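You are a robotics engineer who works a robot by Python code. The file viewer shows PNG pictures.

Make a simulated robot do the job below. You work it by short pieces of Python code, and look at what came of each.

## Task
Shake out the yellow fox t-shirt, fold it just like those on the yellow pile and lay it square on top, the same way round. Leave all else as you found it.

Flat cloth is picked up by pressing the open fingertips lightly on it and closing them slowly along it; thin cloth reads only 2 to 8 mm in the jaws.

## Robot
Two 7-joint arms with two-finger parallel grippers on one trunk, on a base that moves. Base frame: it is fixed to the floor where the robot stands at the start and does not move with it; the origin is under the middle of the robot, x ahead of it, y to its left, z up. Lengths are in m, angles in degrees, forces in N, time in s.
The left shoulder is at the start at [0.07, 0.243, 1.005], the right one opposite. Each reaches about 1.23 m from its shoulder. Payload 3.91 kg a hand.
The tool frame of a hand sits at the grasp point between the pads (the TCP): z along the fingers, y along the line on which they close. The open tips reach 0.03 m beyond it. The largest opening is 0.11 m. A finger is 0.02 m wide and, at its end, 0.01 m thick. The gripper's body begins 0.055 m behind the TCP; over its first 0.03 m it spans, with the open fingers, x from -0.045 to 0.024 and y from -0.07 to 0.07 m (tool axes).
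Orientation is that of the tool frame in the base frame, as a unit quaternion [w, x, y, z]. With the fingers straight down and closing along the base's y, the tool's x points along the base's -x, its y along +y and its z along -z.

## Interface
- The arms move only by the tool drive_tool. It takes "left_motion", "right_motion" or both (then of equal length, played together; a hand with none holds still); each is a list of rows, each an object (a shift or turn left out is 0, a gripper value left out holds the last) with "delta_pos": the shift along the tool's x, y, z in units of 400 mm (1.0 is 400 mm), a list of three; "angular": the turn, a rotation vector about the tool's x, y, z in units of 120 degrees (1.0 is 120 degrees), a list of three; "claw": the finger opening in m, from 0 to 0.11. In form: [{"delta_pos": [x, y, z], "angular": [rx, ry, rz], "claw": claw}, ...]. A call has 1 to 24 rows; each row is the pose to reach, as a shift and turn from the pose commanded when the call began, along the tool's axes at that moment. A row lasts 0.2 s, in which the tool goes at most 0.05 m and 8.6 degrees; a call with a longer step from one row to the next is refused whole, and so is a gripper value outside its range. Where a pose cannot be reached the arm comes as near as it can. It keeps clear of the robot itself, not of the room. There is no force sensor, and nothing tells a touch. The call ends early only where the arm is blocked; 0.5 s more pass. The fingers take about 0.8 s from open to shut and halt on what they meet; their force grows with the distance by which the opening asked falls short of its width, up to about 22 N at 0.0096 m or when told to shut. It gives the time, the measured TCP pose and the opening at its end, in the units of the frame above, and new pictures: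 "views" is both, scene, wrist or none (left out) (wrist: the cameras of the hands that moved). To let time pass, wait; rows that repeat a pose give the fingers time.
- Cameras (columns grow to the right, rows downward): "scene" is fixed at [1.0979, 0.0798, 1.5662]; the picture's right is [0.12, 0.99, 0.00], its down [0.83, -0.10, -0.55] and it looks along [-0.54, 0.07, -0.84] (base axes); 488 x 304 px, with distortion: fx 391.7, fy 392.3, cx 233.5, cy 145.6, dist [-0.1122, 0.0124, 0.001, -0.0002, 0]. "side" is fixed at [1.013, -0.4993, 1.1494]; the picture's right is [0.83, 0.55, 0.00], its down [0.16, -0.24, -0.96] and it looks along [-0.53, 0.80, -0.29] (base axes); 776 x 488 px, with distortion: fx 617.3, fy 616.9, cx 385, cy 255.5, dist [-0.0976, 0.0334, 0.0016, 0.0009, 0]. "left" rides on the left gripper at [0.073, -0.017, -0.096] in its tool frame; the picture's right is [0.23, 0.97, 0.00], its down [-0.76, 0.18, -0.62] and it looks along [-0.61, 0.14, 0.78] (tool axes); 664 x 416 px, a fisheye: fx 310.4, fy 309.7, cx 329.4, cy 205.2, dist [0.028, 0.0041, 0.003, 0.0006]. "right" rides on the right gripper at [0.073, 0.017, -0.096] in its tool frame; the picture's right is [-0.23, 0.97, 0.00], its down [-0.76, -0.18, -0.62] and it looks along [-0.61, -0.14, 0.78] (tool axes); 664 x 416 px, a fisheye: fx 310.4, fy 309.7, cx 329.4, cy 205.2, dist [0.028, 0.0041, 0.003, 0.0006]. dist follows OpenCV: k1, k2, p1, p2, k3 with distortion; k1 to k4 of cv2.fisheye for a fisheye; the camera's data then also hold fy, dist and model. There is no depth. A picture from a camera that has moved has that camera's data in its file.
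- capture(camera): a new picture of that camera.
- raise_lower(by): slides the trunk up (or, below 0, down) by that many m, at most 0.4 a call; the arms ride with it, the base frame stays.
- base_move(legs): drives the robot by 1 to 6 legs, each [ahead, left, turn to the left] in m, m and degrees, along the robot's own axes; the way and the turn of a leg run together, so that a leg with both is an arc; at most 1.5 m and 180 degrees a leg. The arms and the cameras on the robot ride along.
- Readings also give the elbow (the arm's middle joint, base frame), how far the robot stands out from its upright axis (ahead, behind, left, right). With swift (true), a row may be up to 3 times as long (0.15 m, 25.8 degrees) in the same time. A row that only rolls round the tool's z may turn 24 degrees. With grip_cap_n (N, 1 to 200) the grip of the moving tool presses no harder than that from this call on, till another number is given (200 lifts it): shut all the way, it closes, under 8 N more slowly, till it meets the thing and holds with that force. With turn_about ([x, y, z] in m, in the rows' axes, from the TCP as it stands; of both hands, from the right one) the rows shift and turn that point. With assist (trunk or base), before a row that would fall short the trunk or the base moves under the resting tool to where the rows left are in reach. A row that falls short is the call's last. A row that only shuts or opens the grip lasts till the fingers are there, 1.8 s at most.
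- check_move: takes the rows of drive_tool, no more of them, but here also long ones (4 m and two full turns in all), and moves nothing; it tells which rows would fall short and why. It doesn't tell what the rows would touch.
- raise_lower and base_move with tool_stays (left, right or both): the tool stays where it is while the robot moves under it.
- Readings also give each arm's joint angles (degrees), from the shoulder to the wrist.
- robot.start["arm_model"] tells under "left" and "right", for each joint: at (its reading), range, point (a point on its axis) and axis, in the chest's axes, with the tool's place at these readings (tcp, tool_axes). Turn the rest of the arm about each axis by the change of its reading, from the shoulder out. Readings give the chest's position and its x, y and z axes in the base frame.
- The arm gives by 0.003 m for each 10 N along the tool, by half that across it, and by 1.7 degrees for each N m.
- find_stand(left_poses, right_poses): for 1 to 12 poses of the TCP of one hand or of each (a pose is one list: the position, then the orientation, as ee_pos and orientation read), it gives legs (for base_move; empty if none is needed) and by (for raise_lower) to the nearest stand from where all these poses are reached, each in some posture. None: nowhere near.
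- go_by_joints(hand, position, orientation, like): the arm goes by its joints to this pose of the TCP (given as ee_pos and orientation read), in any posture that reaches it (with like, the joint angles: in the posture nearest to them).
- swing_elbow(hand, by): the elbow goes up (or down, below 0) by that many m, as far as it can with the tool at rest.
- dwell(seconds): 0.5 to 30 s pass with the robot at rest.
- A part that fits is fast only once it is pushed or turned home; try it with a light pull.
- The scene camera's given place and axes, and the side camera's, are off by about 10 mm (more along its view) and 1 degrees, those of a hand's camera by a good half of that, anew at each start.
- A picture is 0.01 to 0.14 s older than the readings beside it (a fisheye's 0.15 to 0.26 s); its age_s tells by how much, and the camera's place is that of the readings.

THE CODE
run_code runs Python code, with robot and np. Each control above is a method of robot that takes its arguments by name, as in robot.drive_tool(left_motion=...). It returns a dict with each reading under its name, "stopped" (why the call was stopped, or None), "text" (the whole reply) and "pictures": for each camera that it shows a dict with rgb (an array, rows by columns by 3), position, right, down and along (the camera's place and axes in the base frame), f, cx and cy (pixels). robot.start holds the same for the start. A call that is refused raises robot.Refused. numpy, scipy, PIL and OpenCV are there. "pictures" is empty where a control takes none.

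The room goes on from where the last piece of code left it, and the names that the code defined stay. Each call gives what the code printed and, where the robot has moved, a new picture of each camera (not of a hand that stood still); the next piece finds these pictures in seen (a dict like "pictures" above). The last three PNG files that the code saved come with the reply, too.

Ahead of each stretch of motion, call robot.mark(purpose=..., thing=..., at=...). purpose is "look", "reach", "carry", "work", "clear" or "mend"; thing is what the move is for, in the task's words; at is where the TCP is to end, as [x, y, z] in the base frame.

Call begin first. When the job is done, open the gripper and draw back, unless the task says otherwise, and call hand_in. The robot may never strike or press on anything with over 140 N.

Request:
begin()

```text
The code runs in /workdir/runs/start0.
time: 0.0
left_ee_pos: [0.695, 0.4425, 1.0092]
left_orientation: [-0.001, 0.001, 1.0, -0.001]
left_opening: 0.1102
left_joint angles: [82.0, 64.8, -57.0, 107.4, 94.2, -115.3, 42.4]
left_elbow: [0.3293, 0.7203, 0.9881]
right_ee_pos: [0.6205, -0.1646, 1.0404]
right_orientation: [-0.001, 0.0, 1.0, -0.001]
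right_opening: 0.11
right_joint angles: [88.9, 44.2, -60.4, 119.2, -76.2, 115.2, -102.2]
right_elbow: [0.4795, -0.5982, 1.0167]
trunk travel left (down, up): [-0.45, 0.49]
robot x, y, heading: [-0.0023, 0.0007, 0.0]
stands out: [0.762, 0.27, 0.814, 0.688]
chest position: [0.0084, 0.0013, 1.0034]
chest axes: [[1.0, 0.0, -0.0088], [0.0, 1.0, -0.0015], [0.0088, 0.0015, 1.0]]
at 0 s; pictures: scene, right, left, side
```

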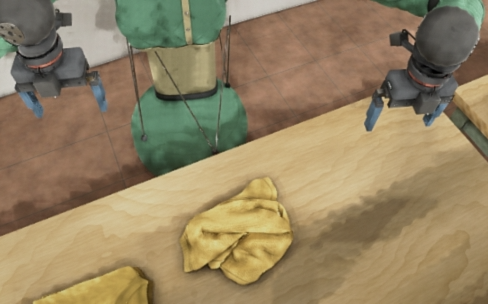

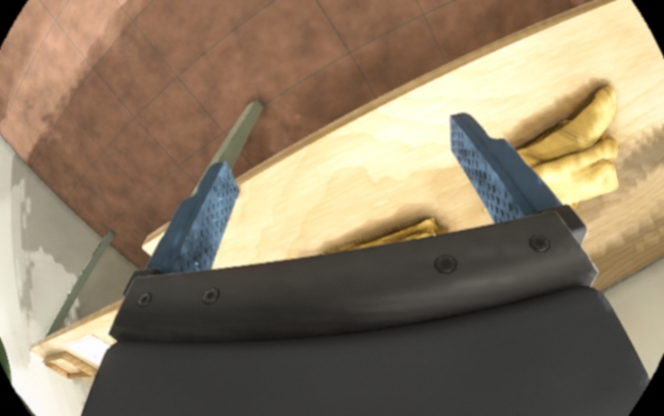

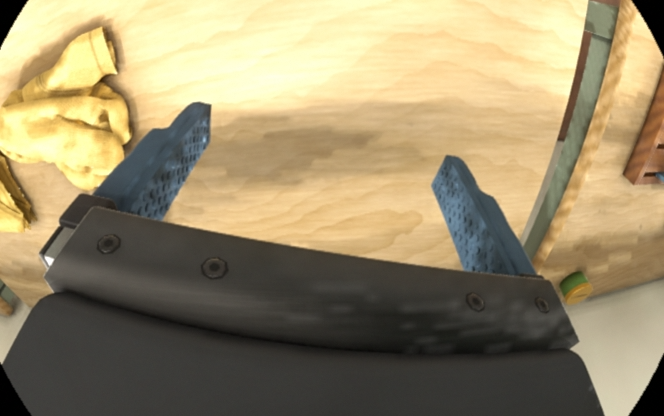

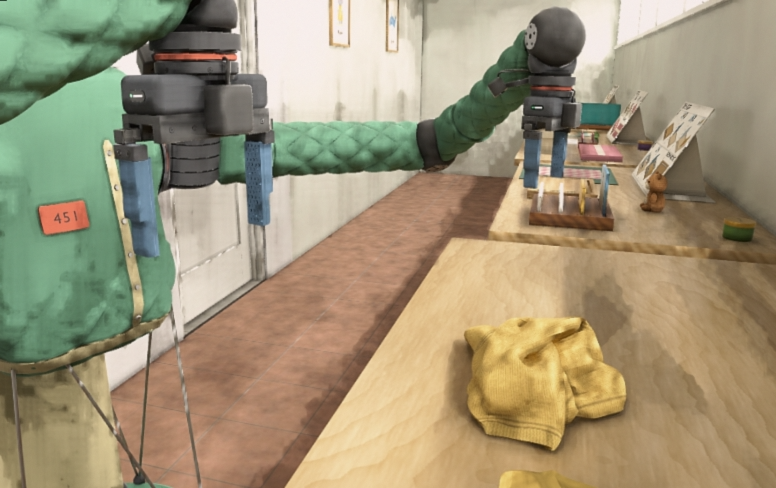

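```python
import numpy as np, cv2
from PIL import Image
st=robot.start
print(st.keys())
for k,v in st['pictures'].items():
    print(k,{a:(b if a!='rgb' else b.shape) for a,b in v.items()})
print(st['arm_model'])
def save(p,name,s=2,crop=None):
    im=p['rgb'] if isinstance(p,dict) else p
    if crop: im=im[crop[1]:crop[3],crop[0]:crop[2]]
    im=cv2.resize(np.ascontiguousarray(im),None,fx=s,fy=s,interpolation=cv2.INTER_CUBIC)
    Image.fromarray(im).save(name)
save(st['pictures']['scene'],'a.png',3)
save(st['pictures']['side'],'b.png',2)
save(st['pictures']['right'],'c.png',2)
```

```text
dict_keys(['stopped', 'text', 'time', 'left_ee_pos', 'left_orientation', 'left_opening', 'left_joint angles', 'left_elbow', 'right_ee_pos', 'right_orientation', 'right_opening', 'right_joint angles', 'right_elbow', 'trunk travel left (down, up)', 'robot x, y, heading', 'stands out', 'chest position', 'chest axes', 'pictures', 'arm_model'])
scene {'position': array([1.0979, 0.0798, 1.5662]), 'right': array([0.1207, 0.9927, 0.    ]), 'down': array([ 0.8306, -0.101 , -0.5476]), 'along': array([-0.5436,  0.0661, -0.8368]), 'f': 391.7, 'cx': 233.5, 'cy': 145.6, 'fy': 392.3, 'dist': array([-0.1122,  0.0124,  0.001 , -0.0002,  0.    ]), 'model': 'radial', 'age_s': 0.097, 'rgb': (304, 488, 3)}
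right {'position': array([ 0.5475, -0.1477,  1.1379]), 'right': array([ 0.2278,  0.9737, -0.0032]), 'down': array([ 0.7622, -0.1763,  0.6228]), 'along': array([ 0.6059, -0.1442, -0.7824]), 'f': 310.4, 'cx': 329.4, 'cy': 205.2, 'fy': 309.7, 'dist': array([0.028 , 0.0041, 0.003 , 0.0006]), 'model': 'fisheye', 'age_s': 0.153, 'rgb': (416, 664, 3)}
left {'position': array([0.6208, 0.4266, 1.1049]), 'right': array([-2.261e-01,  9.741e-01,  2.000e-04]), 'down': array([0.7627, 0.1768, 0.6221]), 'along': array([ 0.606 ,  0.1408, -0.783 ]), 'f': 310.4, 'cx': 329.4, 'cy': 205.2, 'fy': 309.7, 'dist': array([0.028 , 0.0041, 0.003 , 0.0006]), 'model': 'fisheye', 'age_s': 0.231, 'rgb': (416, 664, 3)}
side {'position': array([ 1.013 , -0.4993,  1.1494]), 'right': array([0.833 , 0.5533, 0.    ]), 'down': array([ 0.1591, -0.2395, -0.9578]), 'along': array([-0.5299,  0.7978, -0.2875]), 'f': 617.3, 'cx': 385.0, 'cy': 255.5, 'fy': 616.9, 'dist': array([-0.0976,  0.0334,  0.0016,  0.0009,  0.    ]), 'model': 'radial', 'age_s': 0.055, 'rgb': (488, 776, 3)}
{'left': {'at': [81.96, 64.81, -56.99, 107.36, 94.23, -115.26, 42.44], 'range': [[-66.0, 170.0], [-23.0, 147.0], [-147.0, 147.0], [2.0, 144.0], [-164.0, 164.0], [-115.0, 115.0], [-172.0, 172.0]], 'point': [[0.0612, 0.1543, 0.0015], [0.0612, 0.241, 0.0016], [0.1296, 0.3878, -0.0072], [0.3199, 0.7171, -0.0115], [0.4495, 0.6476, 0.0611], [0.6736, 0.44, 0.2092], [0.6745, 0.4402, 0.1542]], 'axis': [[0.0, -1.0, -0.0015], [0.1312, -0.0015, 0.9913], [-0.4219, -0.905, 0.0545], [0.3787, -0.2305, -0.8964], [-0.6604, 0.6113, -0.4362], [-0.6747, -0.738, -0.0129], [-0.0164, -0.0025, 0.9999]], 'slides': [False, False, False, False, False, False, False], 'tcp': [0.6768, 0.4405, 0.0192], 'tool_axes': [[-0.9999, -0.0001, -0.0164], [-0.0001, 1.0, 0.0025], [0.0164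, 0.0025, -0.9999]]}, 'right': {'at': [88.91, 44.23, -60.43, 119.16, -76.2, 115.21, -102.22], 'range': [[-66.0, 170.0], [-23.0, 147.0], [-147.0, 147.0], [2.0, 144.0], [-164.0, 164.0], [-115.0, 115.0], [-172.0, 172.0]], 'point': [[0.0612, -0.1574, 0.001], [0.0612, -0.244, 0.0009], [0.1774, -0.3572, -0.0005], [0.4714, -0.5981, 0.0145], [0.5352, -0.4684, 0.0918], [0.598, -0.1685, 0.2379], [0.5989, -0.1684, 0.1829]], 'axis': [[0.0, -1.0, -0.0015], [-0.0102, 0.0015, -0.9999], [0.7166, -0.6975, -0.0084], [-0.3353, -0.355, 0.8727], [0.185, 0.8835, 0.4304], [-0.9771, 0.2123, -0.0158], [0.0165, 0.0016, -0.9999]], 'slides': [False, False, False, False, False, False, False], 'tcp': [0.6011, -0.1681, 0.0479], 'tool_axes': [[-0.9999, 0.0006, -0.0165], [0.0006, 1.0, 0.0016], [0.0165, 0.0016, -0.9999]]}}
at 0 s; pictures: a.png, b.png, c.png
```

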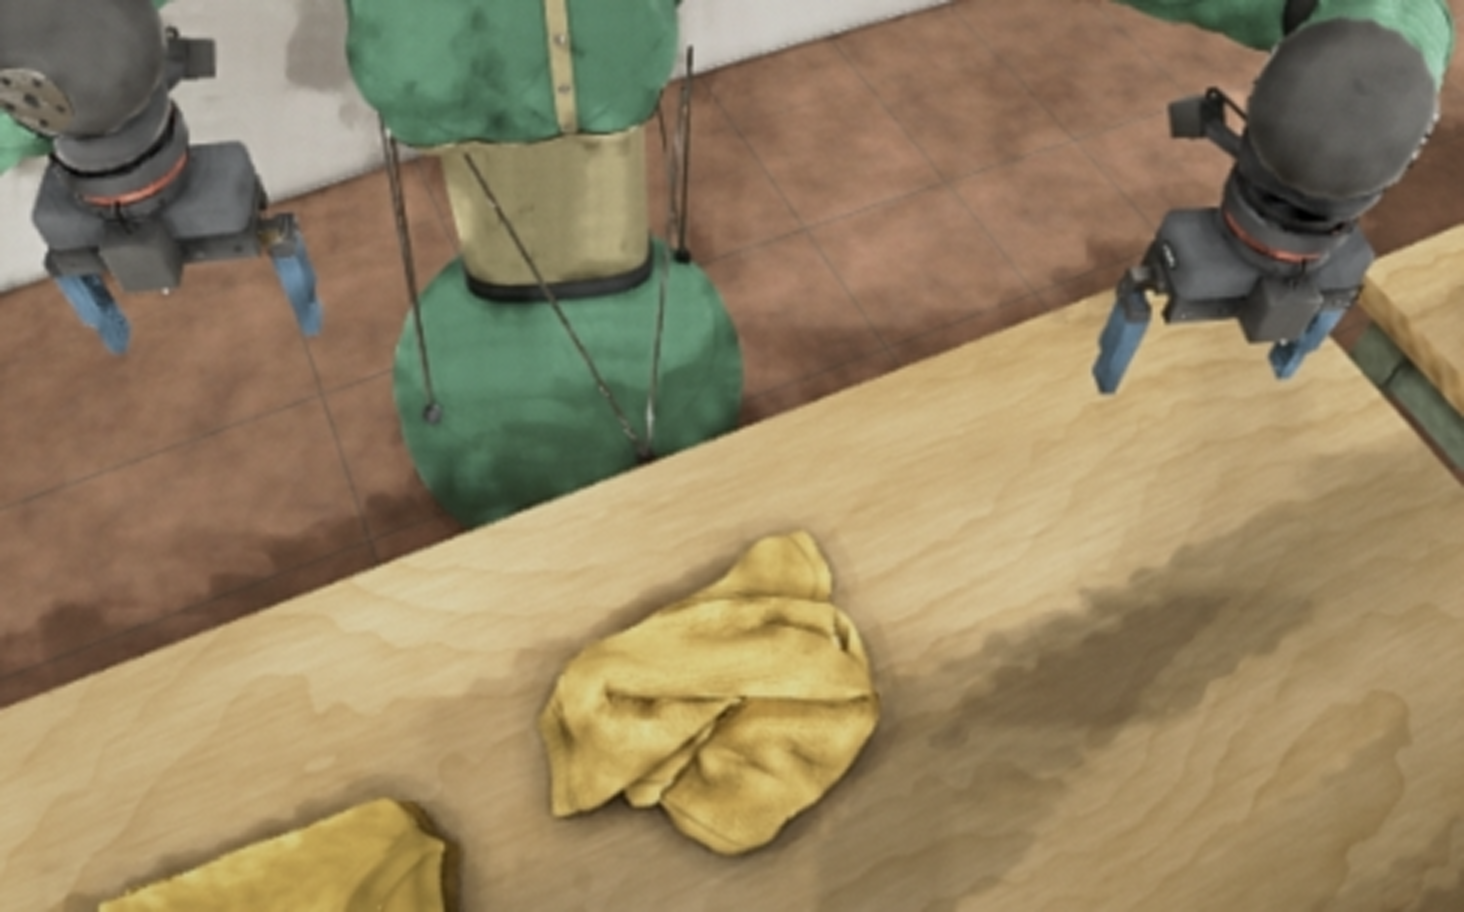

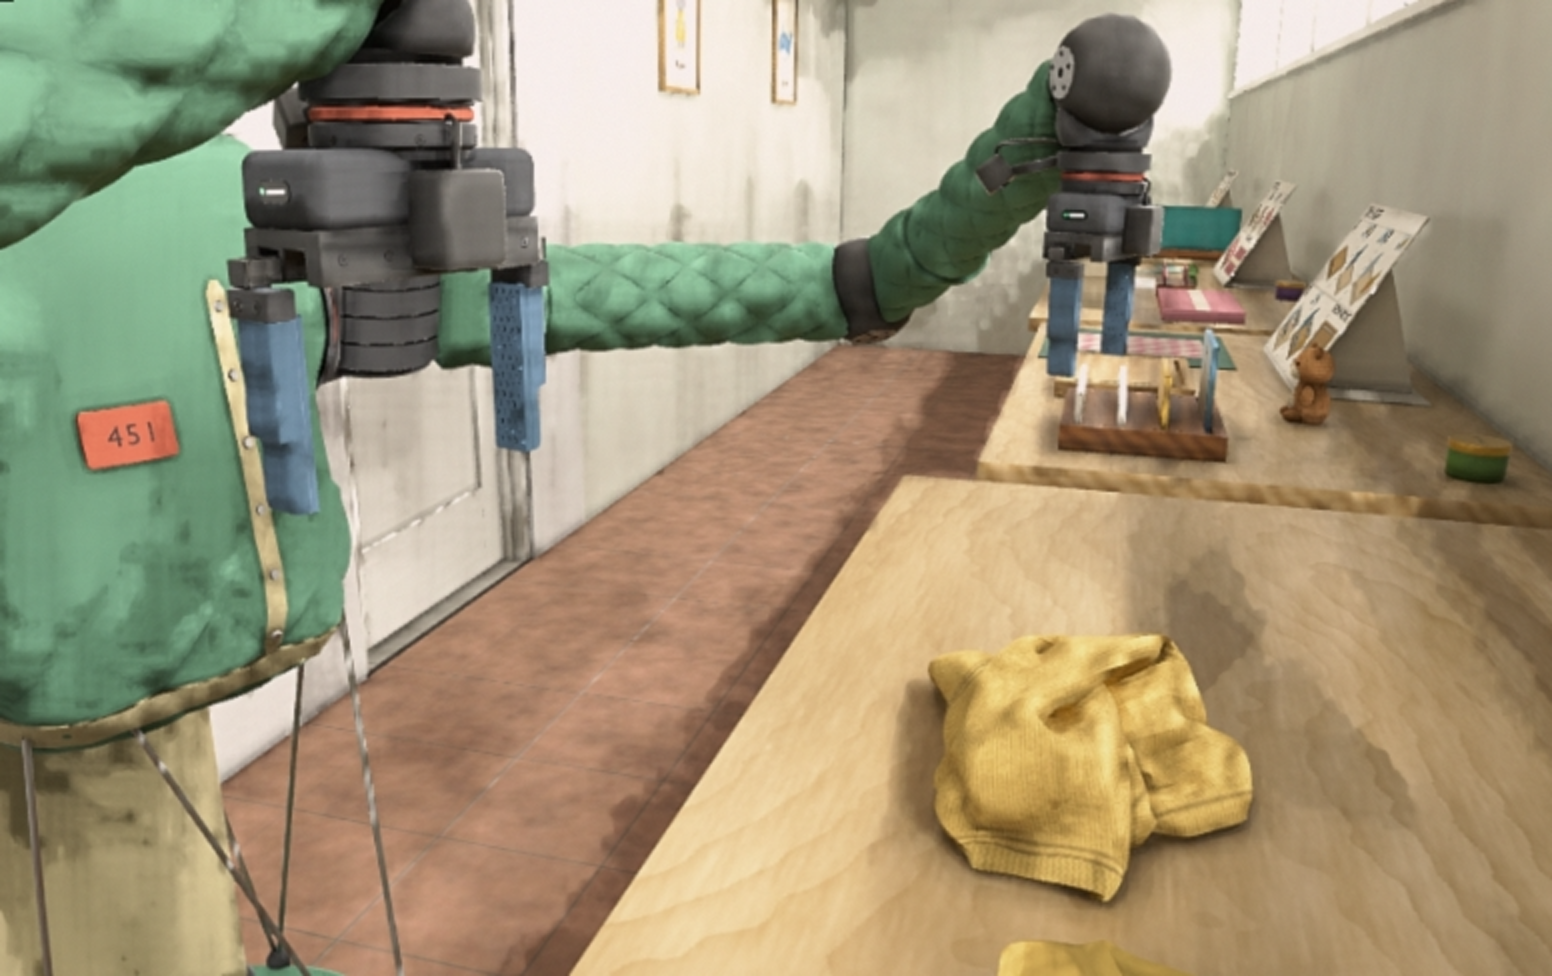

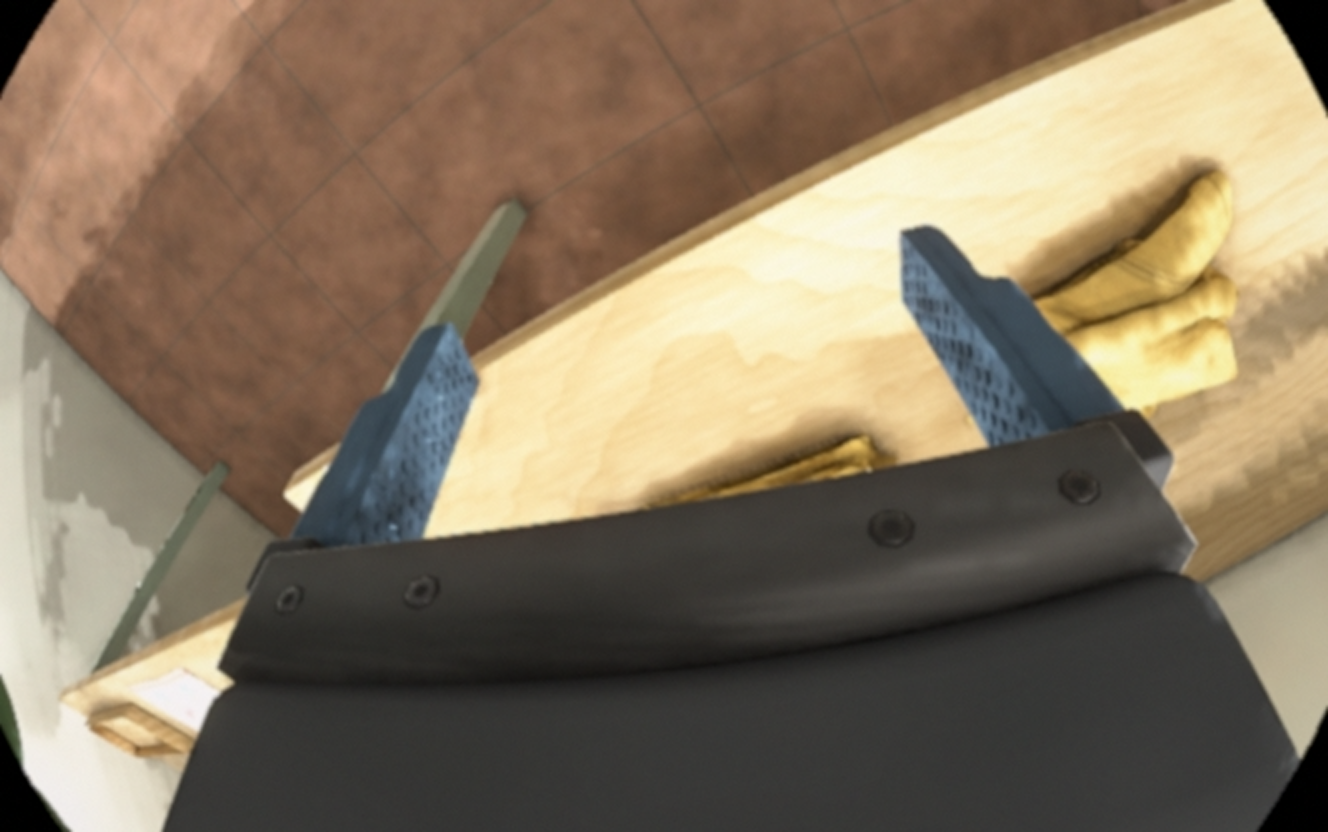

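```python
from scipy.spatial.transform import Rotation as Rot
def Kof(p): return np.array([[p['f'],0,p['cx']],[0,p.get('fy',p['f']),p['cy']],[0,0,1.]])
def Rof(p): return np.array([p['right'],p['down'],p['along']])
def ray(p,u,v):
    pt=np.array([[[u,v]]],float)
    if p['model']=='fisheye':
        x=(u-p['cx'])/p['f']; y=(v-p['cy'])/p['fy']; td=np.hypot(x,y); k=p['dist']; t=td
        for _ in range(20):
            t-= (t*(1+k[0]*t**2+k[1]*t**4+k[2]*t**6+k[3]*t**8)-td)/(1+3*k[0]*t**2+5*k[1]*t**4+7*k[2]*t**6+9*k[3]*t**8)
        d=np.array([np.sin(t)*x/max(td,1e-9),np.sin(t)*y/max(td,1e-9),np.cos(t)])
    else:
        n=cv2.undistortPointsIter(pt,Kof(p),np.array(p['dist'],float),None,None,(3,50,1e-9))[0,0]
        d=np.array([n[0],n[1],1.])
    d=Rof(p).T@d
    return np.array(p['position'],float),d/np.linalg.norm(d)
def onz(p,u,v,z):
    o,d=ray(p,u,v); return o+d*(z-o[2])/d[2]
def proj(p,P):
    P=np.asarray(P,float); sh=P.shape[:-1]
    c=(P.reshape(-1,3)-p['position'])@Rof(p).T
    k=p['dist']
    if p['model']=='fisheye':
        r=np.hypot(c[:,0],c[:,1]); t=np.arctan2(r,c[:,2]); td=t*(1+k[0]*t**2+k[1]*t**4+k[2]*t**6+k[3]*t**8)
        x=c[:,0]/np.maximum(r,1e-9)*td; y=c[:,1]/np.maximum(r,1e-9)*td
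        bad=t>1.4
    else:
        a=c[:,0]/c[:,2]; b=c[:,1]/c[:,2]; r2=a*a+b*b; f=1+k[0]*r2+k[1]*r2**2+k[4]*r2**3
        x=a*f+2*k[2]*a*b+k[3]*(r2+2*a*a); y=b*f+k[2]*(r2+2*b*b)+2*k[3]*a*b
        bad=(c[:,2]<=0)|(r2>1.5)
    o=np.stack([x*p['f']+p['cx'],y*p['fy']+p['cy']],-1); o[bad]=-1000
    return o.reshape(sh+(2,))
def tri(*obs):
    A=np.zeros((3,3));b=np.zeros(3);rs=[]
    for p,u,v in obs:
        o,d=ray(p,u,v);M=np.eye(3)-np.outer(d,d);A+=M;b+=M@o;rs.append((o,M))
    X=np.linalg.solve(A,b)
    return X,[round(float(np.linalg.norm(M@(X-o))),4) for o,M in rs]
P0=st['pictures']; sc=P0['scene']; sd=P0['side']
print('hem corner',tri((sc,558/3,815/3),(sd,1110/2,900/2)))
print('sleeve tip',tri((sc,805/3,533/3),(sd,930/2,665/2)))
print('pile corner',tri((sc,385/3,800/3),(sd,1003/2,945/2)))
print('table corner',tri((P0['left'],591,0),(sd,903/2,477/2)))
for z in (0.70,0.72,0.74,0.76,0.78):
    print(z,[onz(sc,u/3,v/3,z).round(3) for u,v in [(0,708),(700,440),(1100,292)]],[onz(sd,u/2,v/2,z).round(3) for u,v in [(572,975),(903,477),(1551,527)]])
```

```text
hem corner (array([0.87474785, 0.01237188, 0.80120148]), [0.0057, 0.0057])
sleeve tip (array([0.68565849, 0.20473473, 0.80475135]), [0.0097, 0.0097])
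pile corner (array([ 0.8630714 , -0.09302139,  0.83576811]), [0.0061, 0.0061])
table corner (array([0.48181084, 0.64519436, 0.81786334]), [0.0516, 0.0516])
0.7 [array([ 0.724, -0.438,  0.7  ]), array([0.538, 0.147, 0.7  ]), array([0.415, 0.555, 0.7  ])] [array([ 0.597, -0.075,  0.7  ]), array([0.248, 0.988, 0.7  ]), array([1.039, 1.236, 0.7  ])]
0.72 [array([ 0.732, -0.426,  0.72 ]), array([0.551, 0.146, 0.72 ]), array([0.431, 0.544, 0.72 ])] [array([ 0.615, -0.094,  0.72 ]), array([0.282, 0.922, 0.72 ]), array([1.038, 1.159, 0.72 ])]
0.74 [array([ 0.741, -0.414,  0.74 ]), array([0.564, 0.144, 0.74 ]), array([0.446, 0.533, 0.74 ])] [array([ 0.634, -0.113,  0.74 ]), array([0.316, 0.856, 0.74 ]), array([1.037, 1.081, 0.74 ])]
0.76 [array([ 0.75 , -0.402,  0.76 ]), array([0.577, 0.143, 0.76 ]), array([0.462, 0.522, 0.76 ])] [array([ 0.652, -0.132,  0.76 ]), array([0.35, 0.79, 0.76]), array([1.036, 1.004, 0.76 ])]
0.78 [array([ 0.758, -0.39 ,  0.78 ]), array([0.59 , 0.141, 0.78 ]), array([0.478, 0.511, 0.78 ])] [array([ 0.671, -0.151,  0.78 ]), array([0.384, 0.723, 0.78 ]), array([1.035, 0.927, 0.78 ])]
at 0 s; pictures: none, as the robot has not moved
```

```python
def top(p,z,x0=0.4,x1=1.3,y0=-0.7,y1=0.7,res=0.001,grid=0.1,lab=True):
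    # image up = +x, image left = +y (the robot's own view)
    xs=np.arange(x1,x0,-res); ys=np.arange(y1,y0,-res)
    X,Y=np.meshgrid(xs,ys,indexing='ij')
    uv=proj(p,np.stack([X,Y,np.full_like(X,z)],-1)).astype(np.float32)
    im=cv2.remap(np.ascontiguousarray(p['rgb']),uv[...,0],uv[...,1],cv2.INTER_CUBIC)
    if grid:
        ov=im.copy()
        for x in np.arange(np.ceil(x0/grid)*grid,x1,grid):
            r=int(round((x1-x)/res)); cv2.line(ov,(0,r),(im.shape[1],r),(0,0,255),1)
        for y in np.arange(np.ceil(y0/grid)*grid,y1,grid):
            c=int(round((y1-y)/res)); cv2.line(ov,(c,0),(c,im.shape[0]),(0,0,255),1)
        im=cv2.addWeighted(im,0.7,ov,0.3,0)
        for x in np.arange(np.ceil(x0/grid)*grid,x1,grid):
            r=int(round((x1-x)/res)); cv2.putText(im,'%.2f'%x,(2,r-2),0,0.45,(0,0,255),1)
        for y in np.arange(np.ceil(y0/grid)*grid,y1,grid):
            c=int(round((y1-y)/res)); cv2.putText(im,'%.2f'%y,(c+2,12),0,0.45,(0,0,255),1)
    return im
def sv(im,n): Image.fromarray(im).save(n)
sv(top(sc,0.79),'a.png'); sv(top(P0['left'],0.79,x1=1.5,y1=1.0,y0=-0.4),'b.png'); sv(top(P0['right'],0.79,x1=1.5,y0=-1.0,y1=0.4),'c.png')
```

```text
at 0 s; pictures: a.png, b.png, c.png
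```

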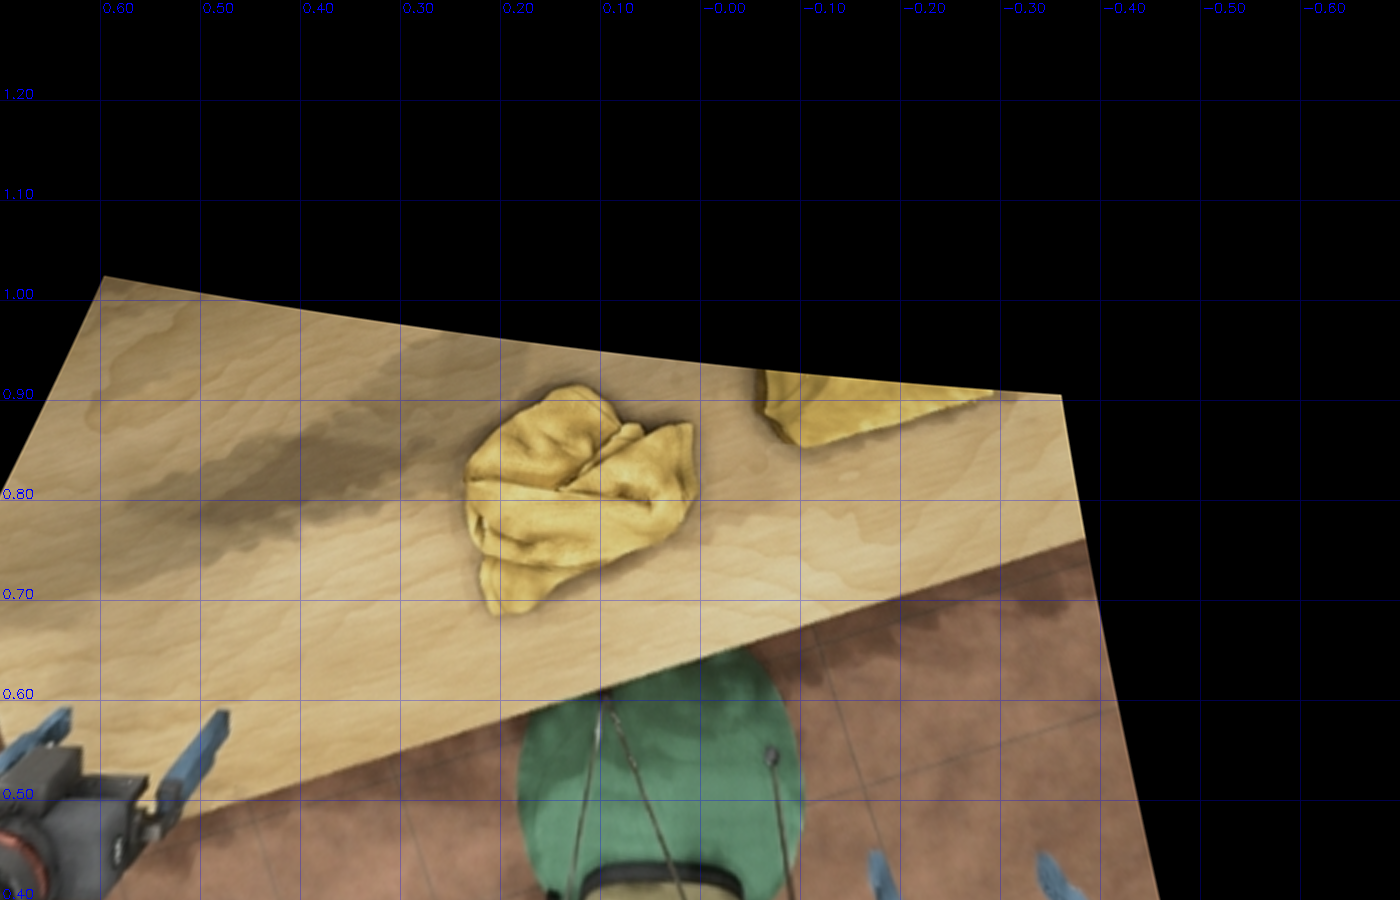

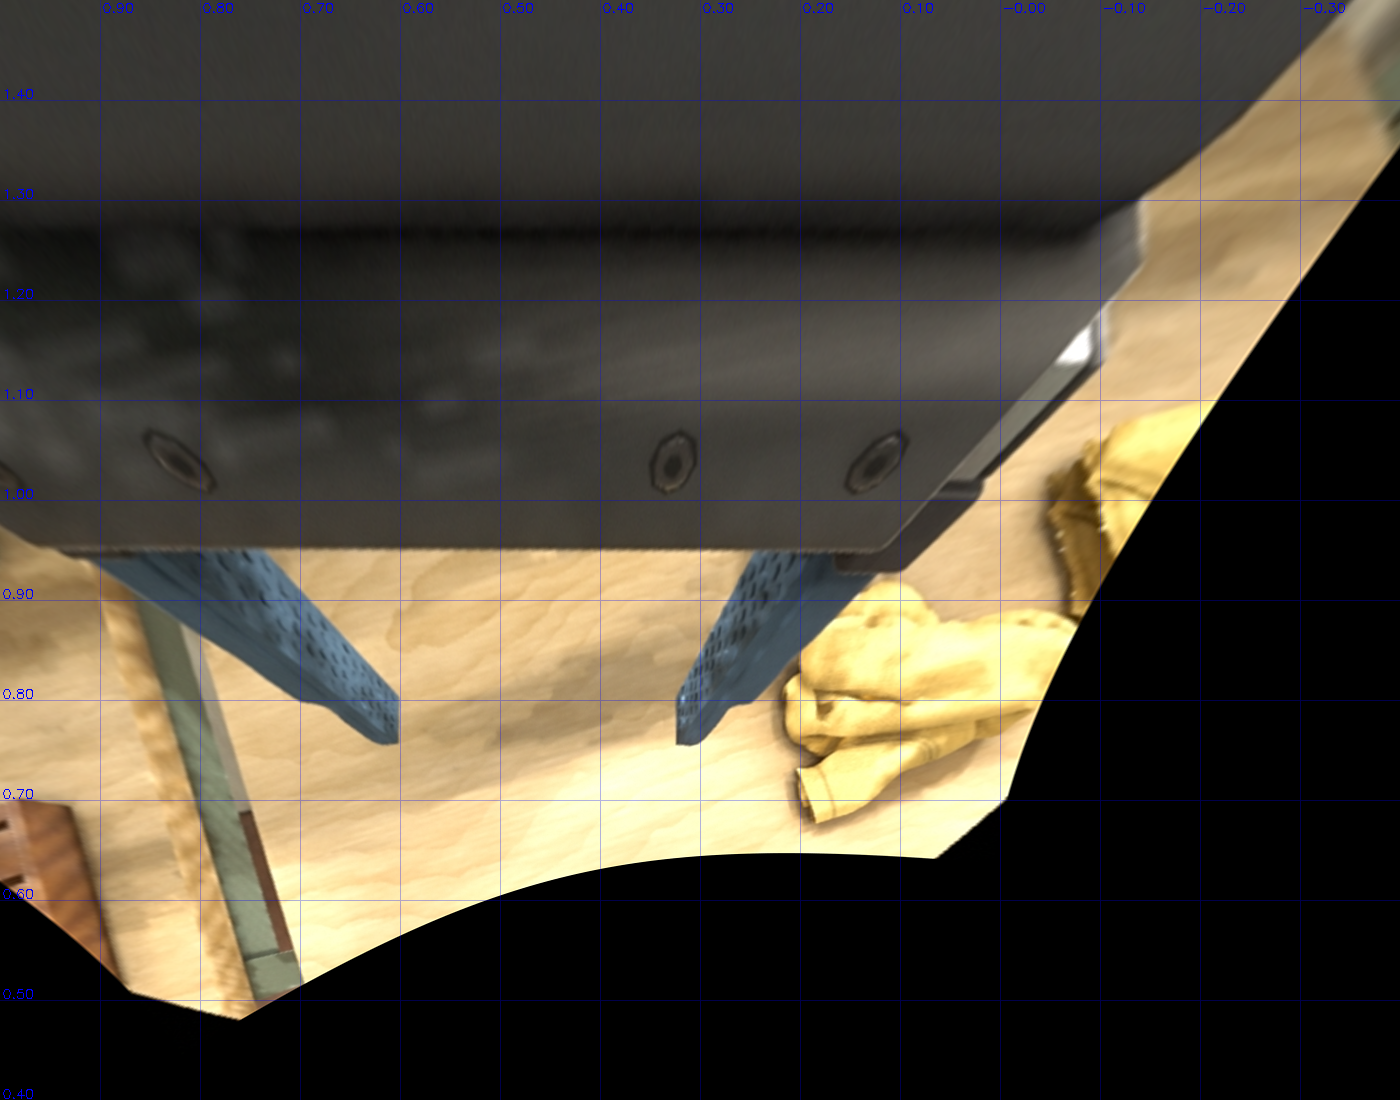

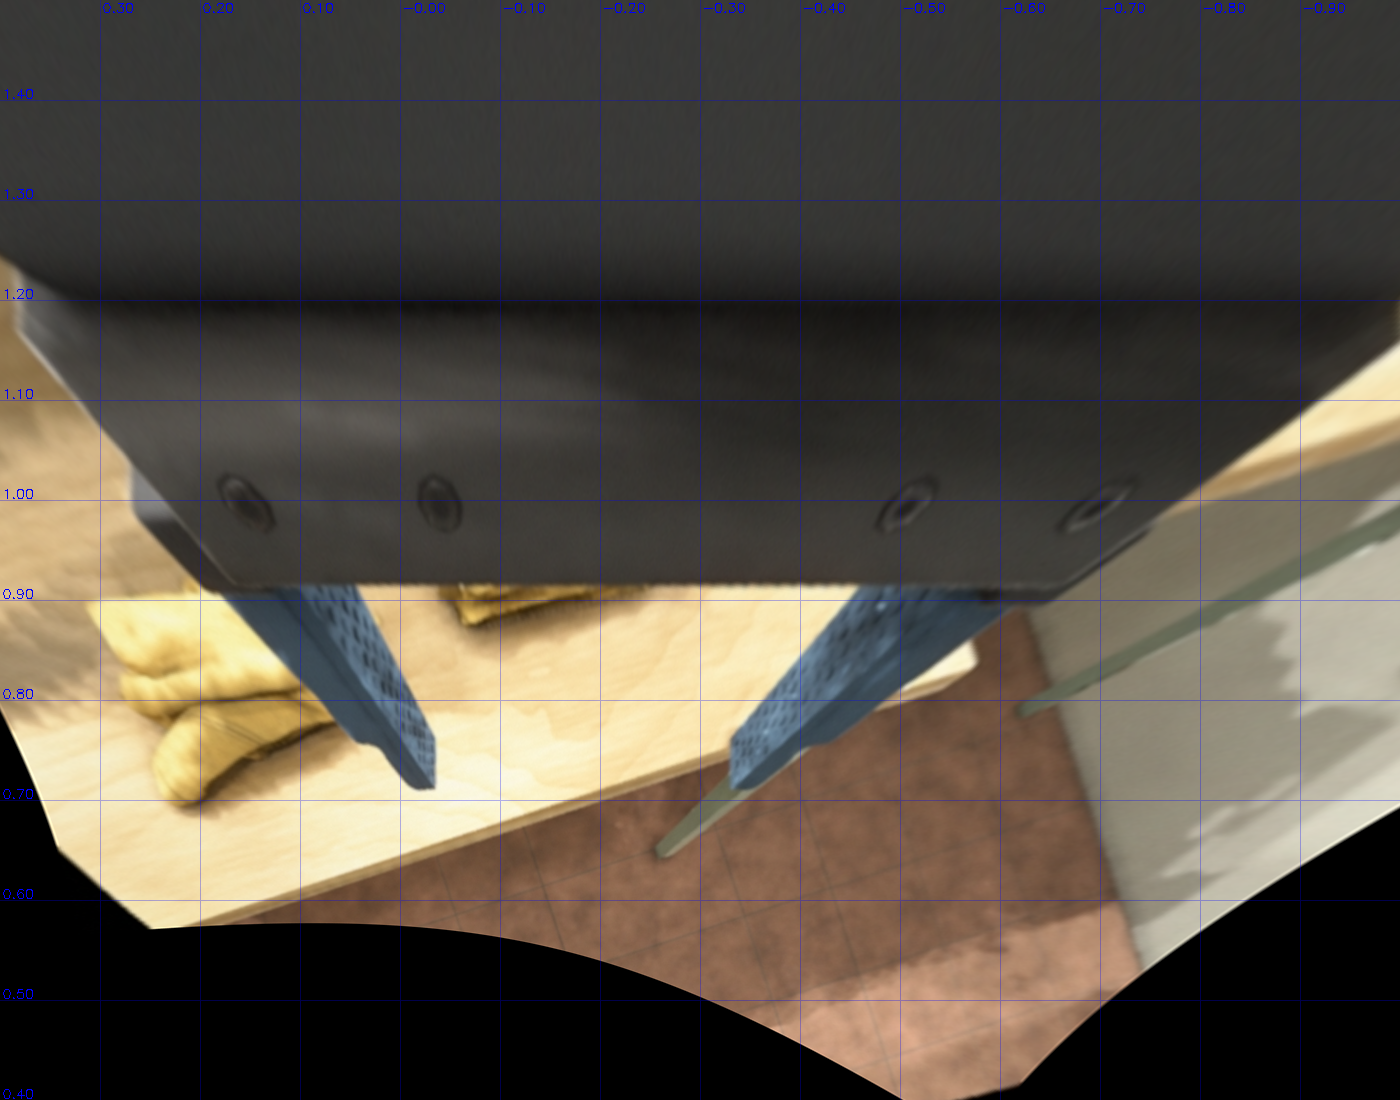

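```python
from scipy.spatial.transform import Slerp
from scipy.interpolate import PchipInterpolator
R0=Rot.from_matrix(np.diag([-1.,1,-1]))
def ori(yaw=0,pitch=0,roll=0,spin=0):
    # yaw about z; pitch>0: fingers point ahead; roll>0: fingers point left; spin about own axis (like yaw)
    return Rot.from_euler('z',yaw,degrees=True)*Rot.from_euler('y',-pitch,degrees=True)*Rot.from_euler('x',roll,degrees=True)*Rot.from_euler('z',spin,degrees=True)*R0
def q2r(q): return Rot.from_quat([q[1],q[2],q[3],q[0]])
def r2q(r):
    q=r.as_quat(); return [float(q[3]),float(q[0]),float(q[1]),float(q[2])]
last=robot.start
cmd={}
def sync(r,hands=('left','right')):
    global last
    last=r
    for h in hands:
        c=cmd.get(h,{}).get('c',0.11)
        cmd[h]={'p':np.array(r[h+'_ee_pos'],float),'r':q2r(r[h+'_orientation']),'c':c}
sync(last)
def torows(h,poses,base=None):
    b=base or cmd[h]; p0=b['p']; r0=b['r']; out=[]
    for p,r,c in poses:
        out.append({'delta_pos':[float(v) for v in r0.inv().apply(np.array(p)-p0)/0.4],
                    'angular':[float(v) for v in np.degrees((r0.inv()*r).as_rotvec())/120],'claw':float(np.clip(c,0,0.11))})
    return out
def path(h,wps,base=None):
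    # wps: list of (pos,rot,claw) (None keeps) -> smooth function of s in 0..1 and its cost in full-speed rows
    b=base or cmd[h]
    P=[b['p']];Rr=[b['r']];C=[b['c']]
    for w in wps:
        w=list(w)+[None]*(3-len(w))
        P.append(P[-1] if w[0] is None else np.array(w[0],float)); Rr.append(Rr[-1] if w[1] is None else w[1]); C.append(C[-1] if w[2] is None else w[2])
    d=[max(np.linalg.norm(P[i+1]-P[i])/0.05,np.degrees((Rr[i].inv()*Rr[i+1]).magnitude())/8.6,abs(C[i+1]-C[i])/0.05,1e-3) for i in range(len(P)-1)]
    return P,Rr,C,np.array(d)
def plan(L=None,R=None,speed=0.8,n=None,ease=True,smooth=True):
    hs={h:path(h,w) for h,w in (('left',L),('right',R)) if w}
    same=len(hs)==2 and len(L)==len(R)
    if same:
        d=np.maximum(hs['left'][3],hs['right'][3]); hs={h:v[:3]+(d,) for h,v in hs.items()}
    tot=max(v[3].sum() for v in hs.values())
    N=n or max(1,int(np.ceil(tot/speed))+(1 if ease and tot>1 else 0))
    while True:
        w=np.ones(N)
        if ease and N>=3: w[0]=0.55;w[-1]=0.45
        s=np.clip(np.cumsum(w)/w.sum(),0,1); out={}; ok=True
        for h,(P,Rr,C,d) in hs.items():
            t=np.r_[0,np.cumsum(d)]/d.sum(); t[-1]=1
            pp=PchipInterpolator(t,np.array(P))(s) if (len(P)>2 and smooth) else np.stack([np.interp(s,t,np.array(P)[:,k]) for k in range(3)],1)
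            rr=Slerp(t,Rot.concatenate(Rr))(s); cc=np.interp(s,t,C)
            out[h]=[(pp[i],rr[i],cc[i]) for i in range(N)]
            pa=np.vstack([P[0],pp]); ra=Rot.concatenate([Rr[0],rr])
            if np.linalg.norm(np.diff(pa,axis=0),axis=1).max()>0.0495 or np.degrees((ra[:-1].inv()*ra[1:]).magnitude()).max()>8.5: ok=False
        if ok: return out
        N+=1
def show(r):
    print('t',r['time'],'stopped',r['stopped'])
    for h in ('left','right'): print(' ',h,r[h+'_ee_pos'],r[h+'_orientation'],'open',r[h+'_opening'],'q',r[h+'_joint angles'],'elbow',r[h+'_elbow'])
def play(pl,quiet=False,**kw):
    global last
    N=len(next(iter(pl.values())))
    for i in range(0,N,24):
        a={h+'_motion':torows(h,v[i:i+24]) for h,v in pl.items()}
        r=robot.drive_tool(**a,**kw); last=r
        for h,v in pl.items():
            p,rr,c=v[min(i+23,N-1)]; cmd[h]={'p':np.array(p),'r':rr,'c':c}
        if r['stopped']:
            print(r['text']); sync(r,tuple(pl)); return r
    if not quiet: show(r)
    for h in pl:
        e=np.array(r[h+'_ee_pos'])-cmd[h]['p']; ea=np.degrees((q2r(r[h+'_orientation']).inv()*cmd[h]['r']).magnitude())
        if np.linalg.norm(e)>0.003 or ea>1.5: print('  off',h,e.round(4),round(ea,1))
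    return r
def chk(pl):
    N=len(next(iter(pl.values()))); idx=np.unique(np.linspace(0,N-1,min(N,24)).round().astype(int))
    r=robot.check_move(**{h+'_motion':torows(h,[v[i] for i in idx]) for h,v in pl.items()}); print(N,'rows:',r['text'][:900]); return r
TA=17.2
def W(u,v,z):
    a=np.radians(TA); return np.array([u*np.cos(a)-v*np.sin(a),u*np.sin(a)+v*np.cos(a),z])
def T(p):
    a=np.radians(TA); p=np.asarray(p); return np.array([p[0]*np.cos(a)+p[1]*np.sin(a),-p[0]*np.sin(a)+p[1]*np.cos(a),p[2]])
pl=plan(R=[(W(0.78,-0.48,1.05),ori(TA,0))])
r=chk(pl)
```

```text
8 rows: every row is in reach
at 0 s; pictures: scene, side
```

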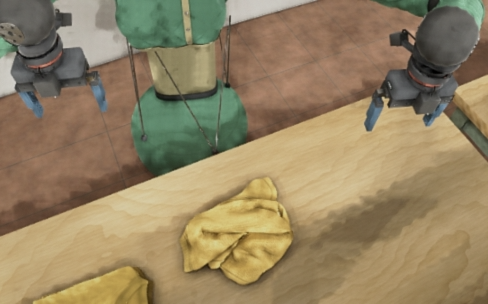

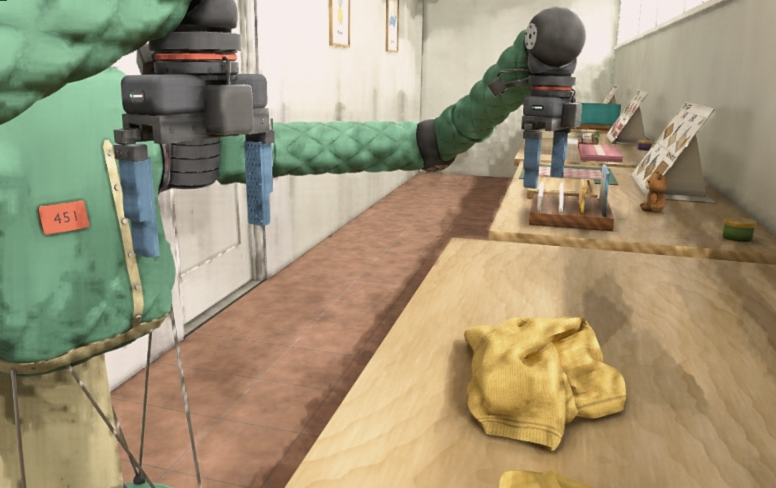

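```python
tgt=W(0.81,-0.48,1.05)
robot.mark(purpose='look',thing='yellow pile',at=tgt.tolist())
r=play(plan(R=[(tgt,ori(TA,0))]))
pile1=robot.capture(camera='right')['pictures']['right']
def topT(p,z,u0=0.55,u1=1.25,v0=-0.7,v1=0.55,res=0.001,grid=0.1,gam=1.0):
    us=np.arange(u1,u0,-res); vs=np.arange(v1,v0,-res)
    U,V=np.meshgrid(us,vs,indexing='ij'); a=np.radians(TA)
    uv=proj(p,np.stack([U*np.cos(a)-V*np.sin(a),U*np.sin(a)+V*np.cos(a),np.full_like(U,z)],-1)).astype(np.float32)
    im=cv2.remap(np.ascontiguousarray(p['rgb']),uv[...,0],uv[...,1],cv2.INTER_CUBIC)
    if gam!=1: im=(255*(im/255.)**gam).astype(np.uint8)
    if grid:
        ov=im.copy(); gu=np.arange(np.ceil(u0/grid)*grid,u1,grid); gv=np.arange(np.ceil(v0/grid)*grid,v1,grid)
        for x in gu: r_=int(round((u1-x)/res)); cv2.line(ov,(0,r_),(im.shape[1],r_),(0,0,255),1)
        for y in gv: c=int(round((v1-y)/res)); cv2.line(ov,(c,0),(c,im.shape[0]),(0,0,255),1)
        im=cv2.addWeighted(im,0.75,ov,0.25,0)
        for x in gu: r_=int(round((u1-x)/res)); cv2.putText(im,'%.2f'%x,(2,r_-2),0,0.45,(0,0,255),1)
        for y in gv: c=int(round((v1-y)/res)); cv2.putText(im,'%.2f'%y,(c+2,12),0,0.45,(0,0,255),1)
    return im
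save(pile1,'a.png',2)
sv(topT(pile1,0.835,0.7,1.15,-0.75,-0.2,0.0005,0.05),'b.png')
```

```text
t 3.0 stopped None
  left [0.6949, 0.4426, 1.0094] [-0.001, 0.001, 1.0, -0.001] open 0.1102 q [82.0, 64.9, -56.9, 107.4, 94.4, -115.4, 42.5] elbow [0.3297, 0.7181, 0.9897]
  right [0.9115, -0.2215, 1.0525] [0.001, -0.148, 0.989, -0.001] open 0.11 q [104.7, 34.9, -86.8, 75.8, -81.4, 103.5, -154.8] elbow [0.521, -0.5222, 1.1247]
  off right [-0.0042 -0.0025  0.0025] 0.2
at 3 s; pictures: scene, right, side, a.png, b.png
```

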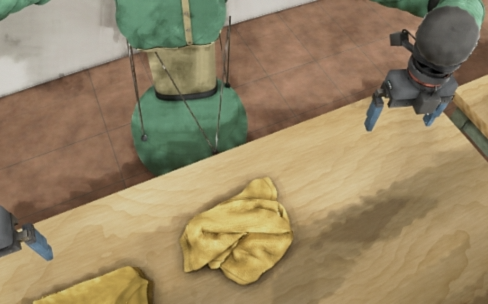

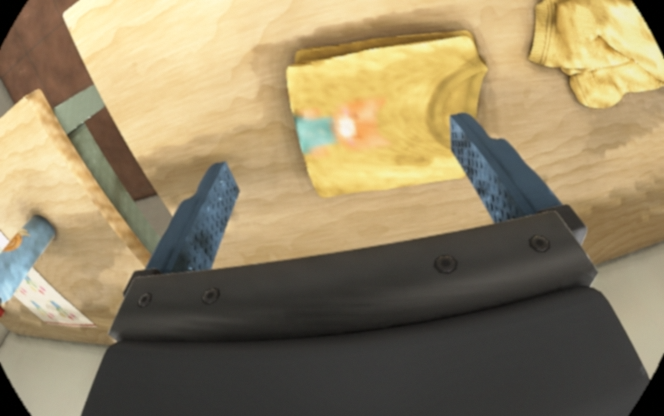

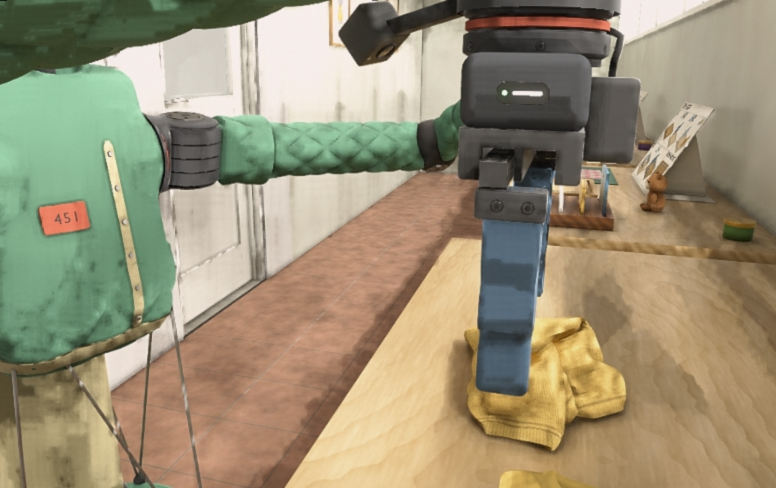

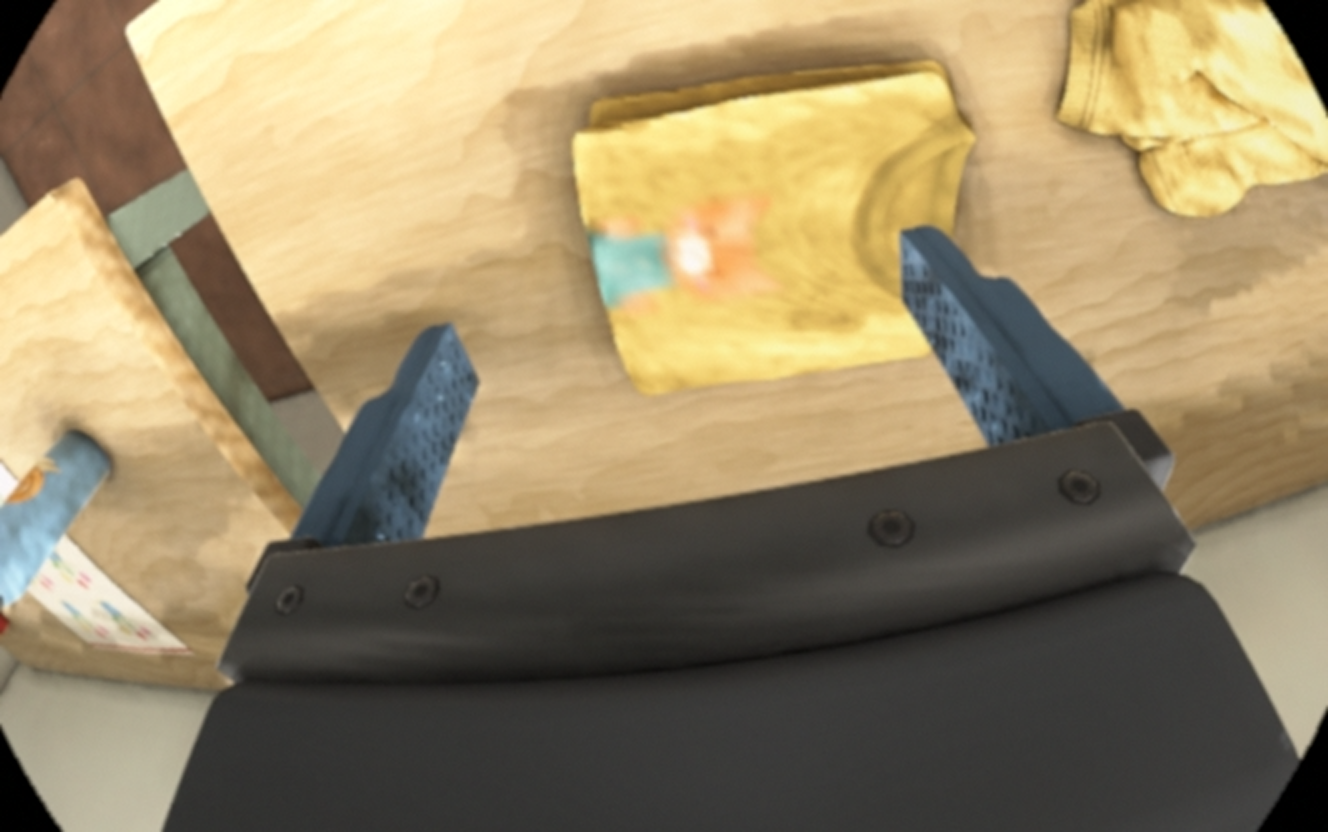

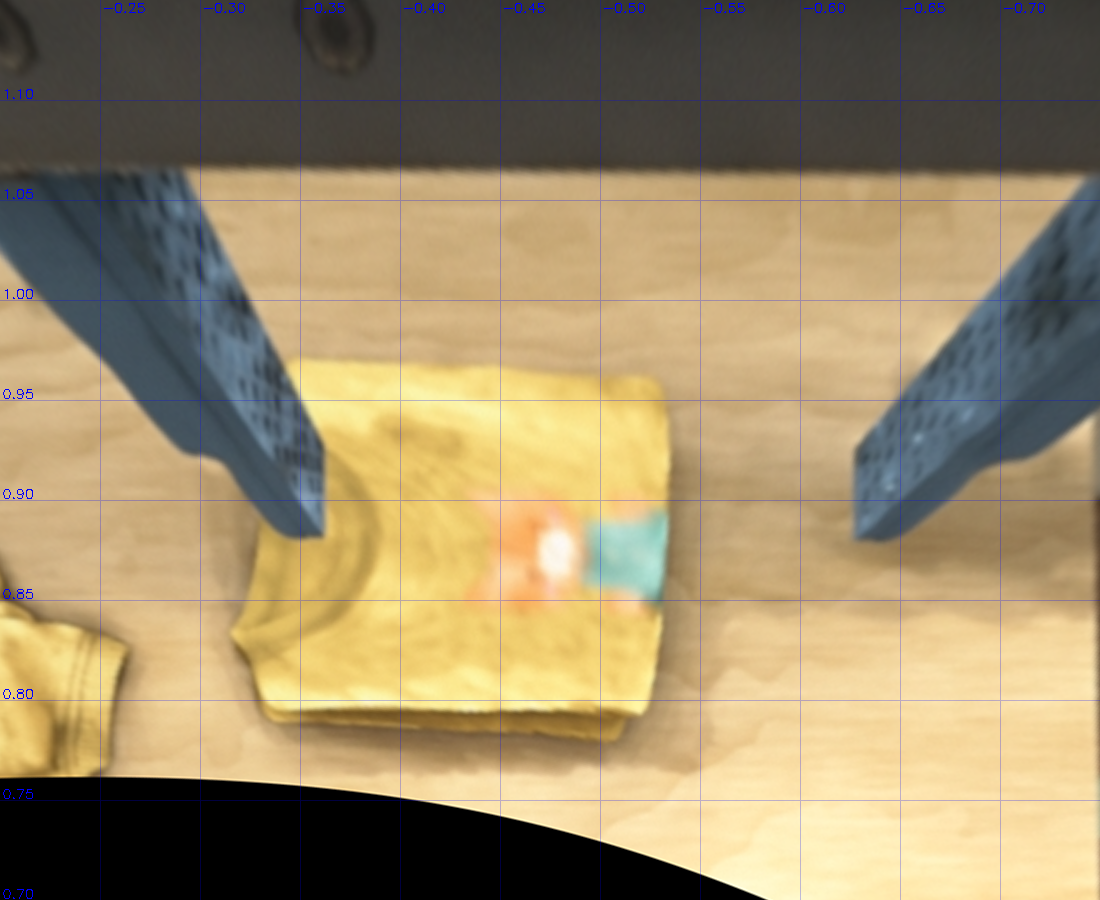

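```python
print(last['text'])
save(sd,'a.png',6,(450,300,650,470))
save(sc,'b.png',9,(165,165,305,295))
save(P0['left'],'c.png',6,(0,10,170,240))
```

```text
time: 3.0
left_ee_pos: [0.6949, 0.4426, 1.0094]
left_orientation: [-0.001, 0.001, 1.0, -0.001]
left_opening: 0.1102
left_joint angles: [82.0, 64.9, -56.9, 107.4, 94.4, -115.4, 42.5]
left_elbow: [0.3297, 0.7181, 0.9897]
right_ee_pos: [0.9115, -0.2215, 1.0525]
right_orientation: [0.001, -0.148, 0.989, -0.001]
right_opening: 0.11
right_joint angles: [104.7, 34.9, -86.8, 75.8, -81.4, 103.5, -154.8]
right_elbow: [0.521, -0.5222, 1.1247]
right joints allow a turn about the tool's z of: [330.0, -10.0]
trunk travel left (down, up): [-0.45, 0.49]
robot x, y, heading: [-0.0023, 0.0007, 0.0]
stands out: [0.975, 0.27, 0.815, 0.606]
chest position: [0.0101, 0.0015, 1.0041]
chest axes: [[1.0, 0.0001, -0.0098], [-0.0001, 1.0, -0.0017], [0.0098, 0.0017, 1.0]]
at 3 s; pictures: a.png, b.png, c.png
```

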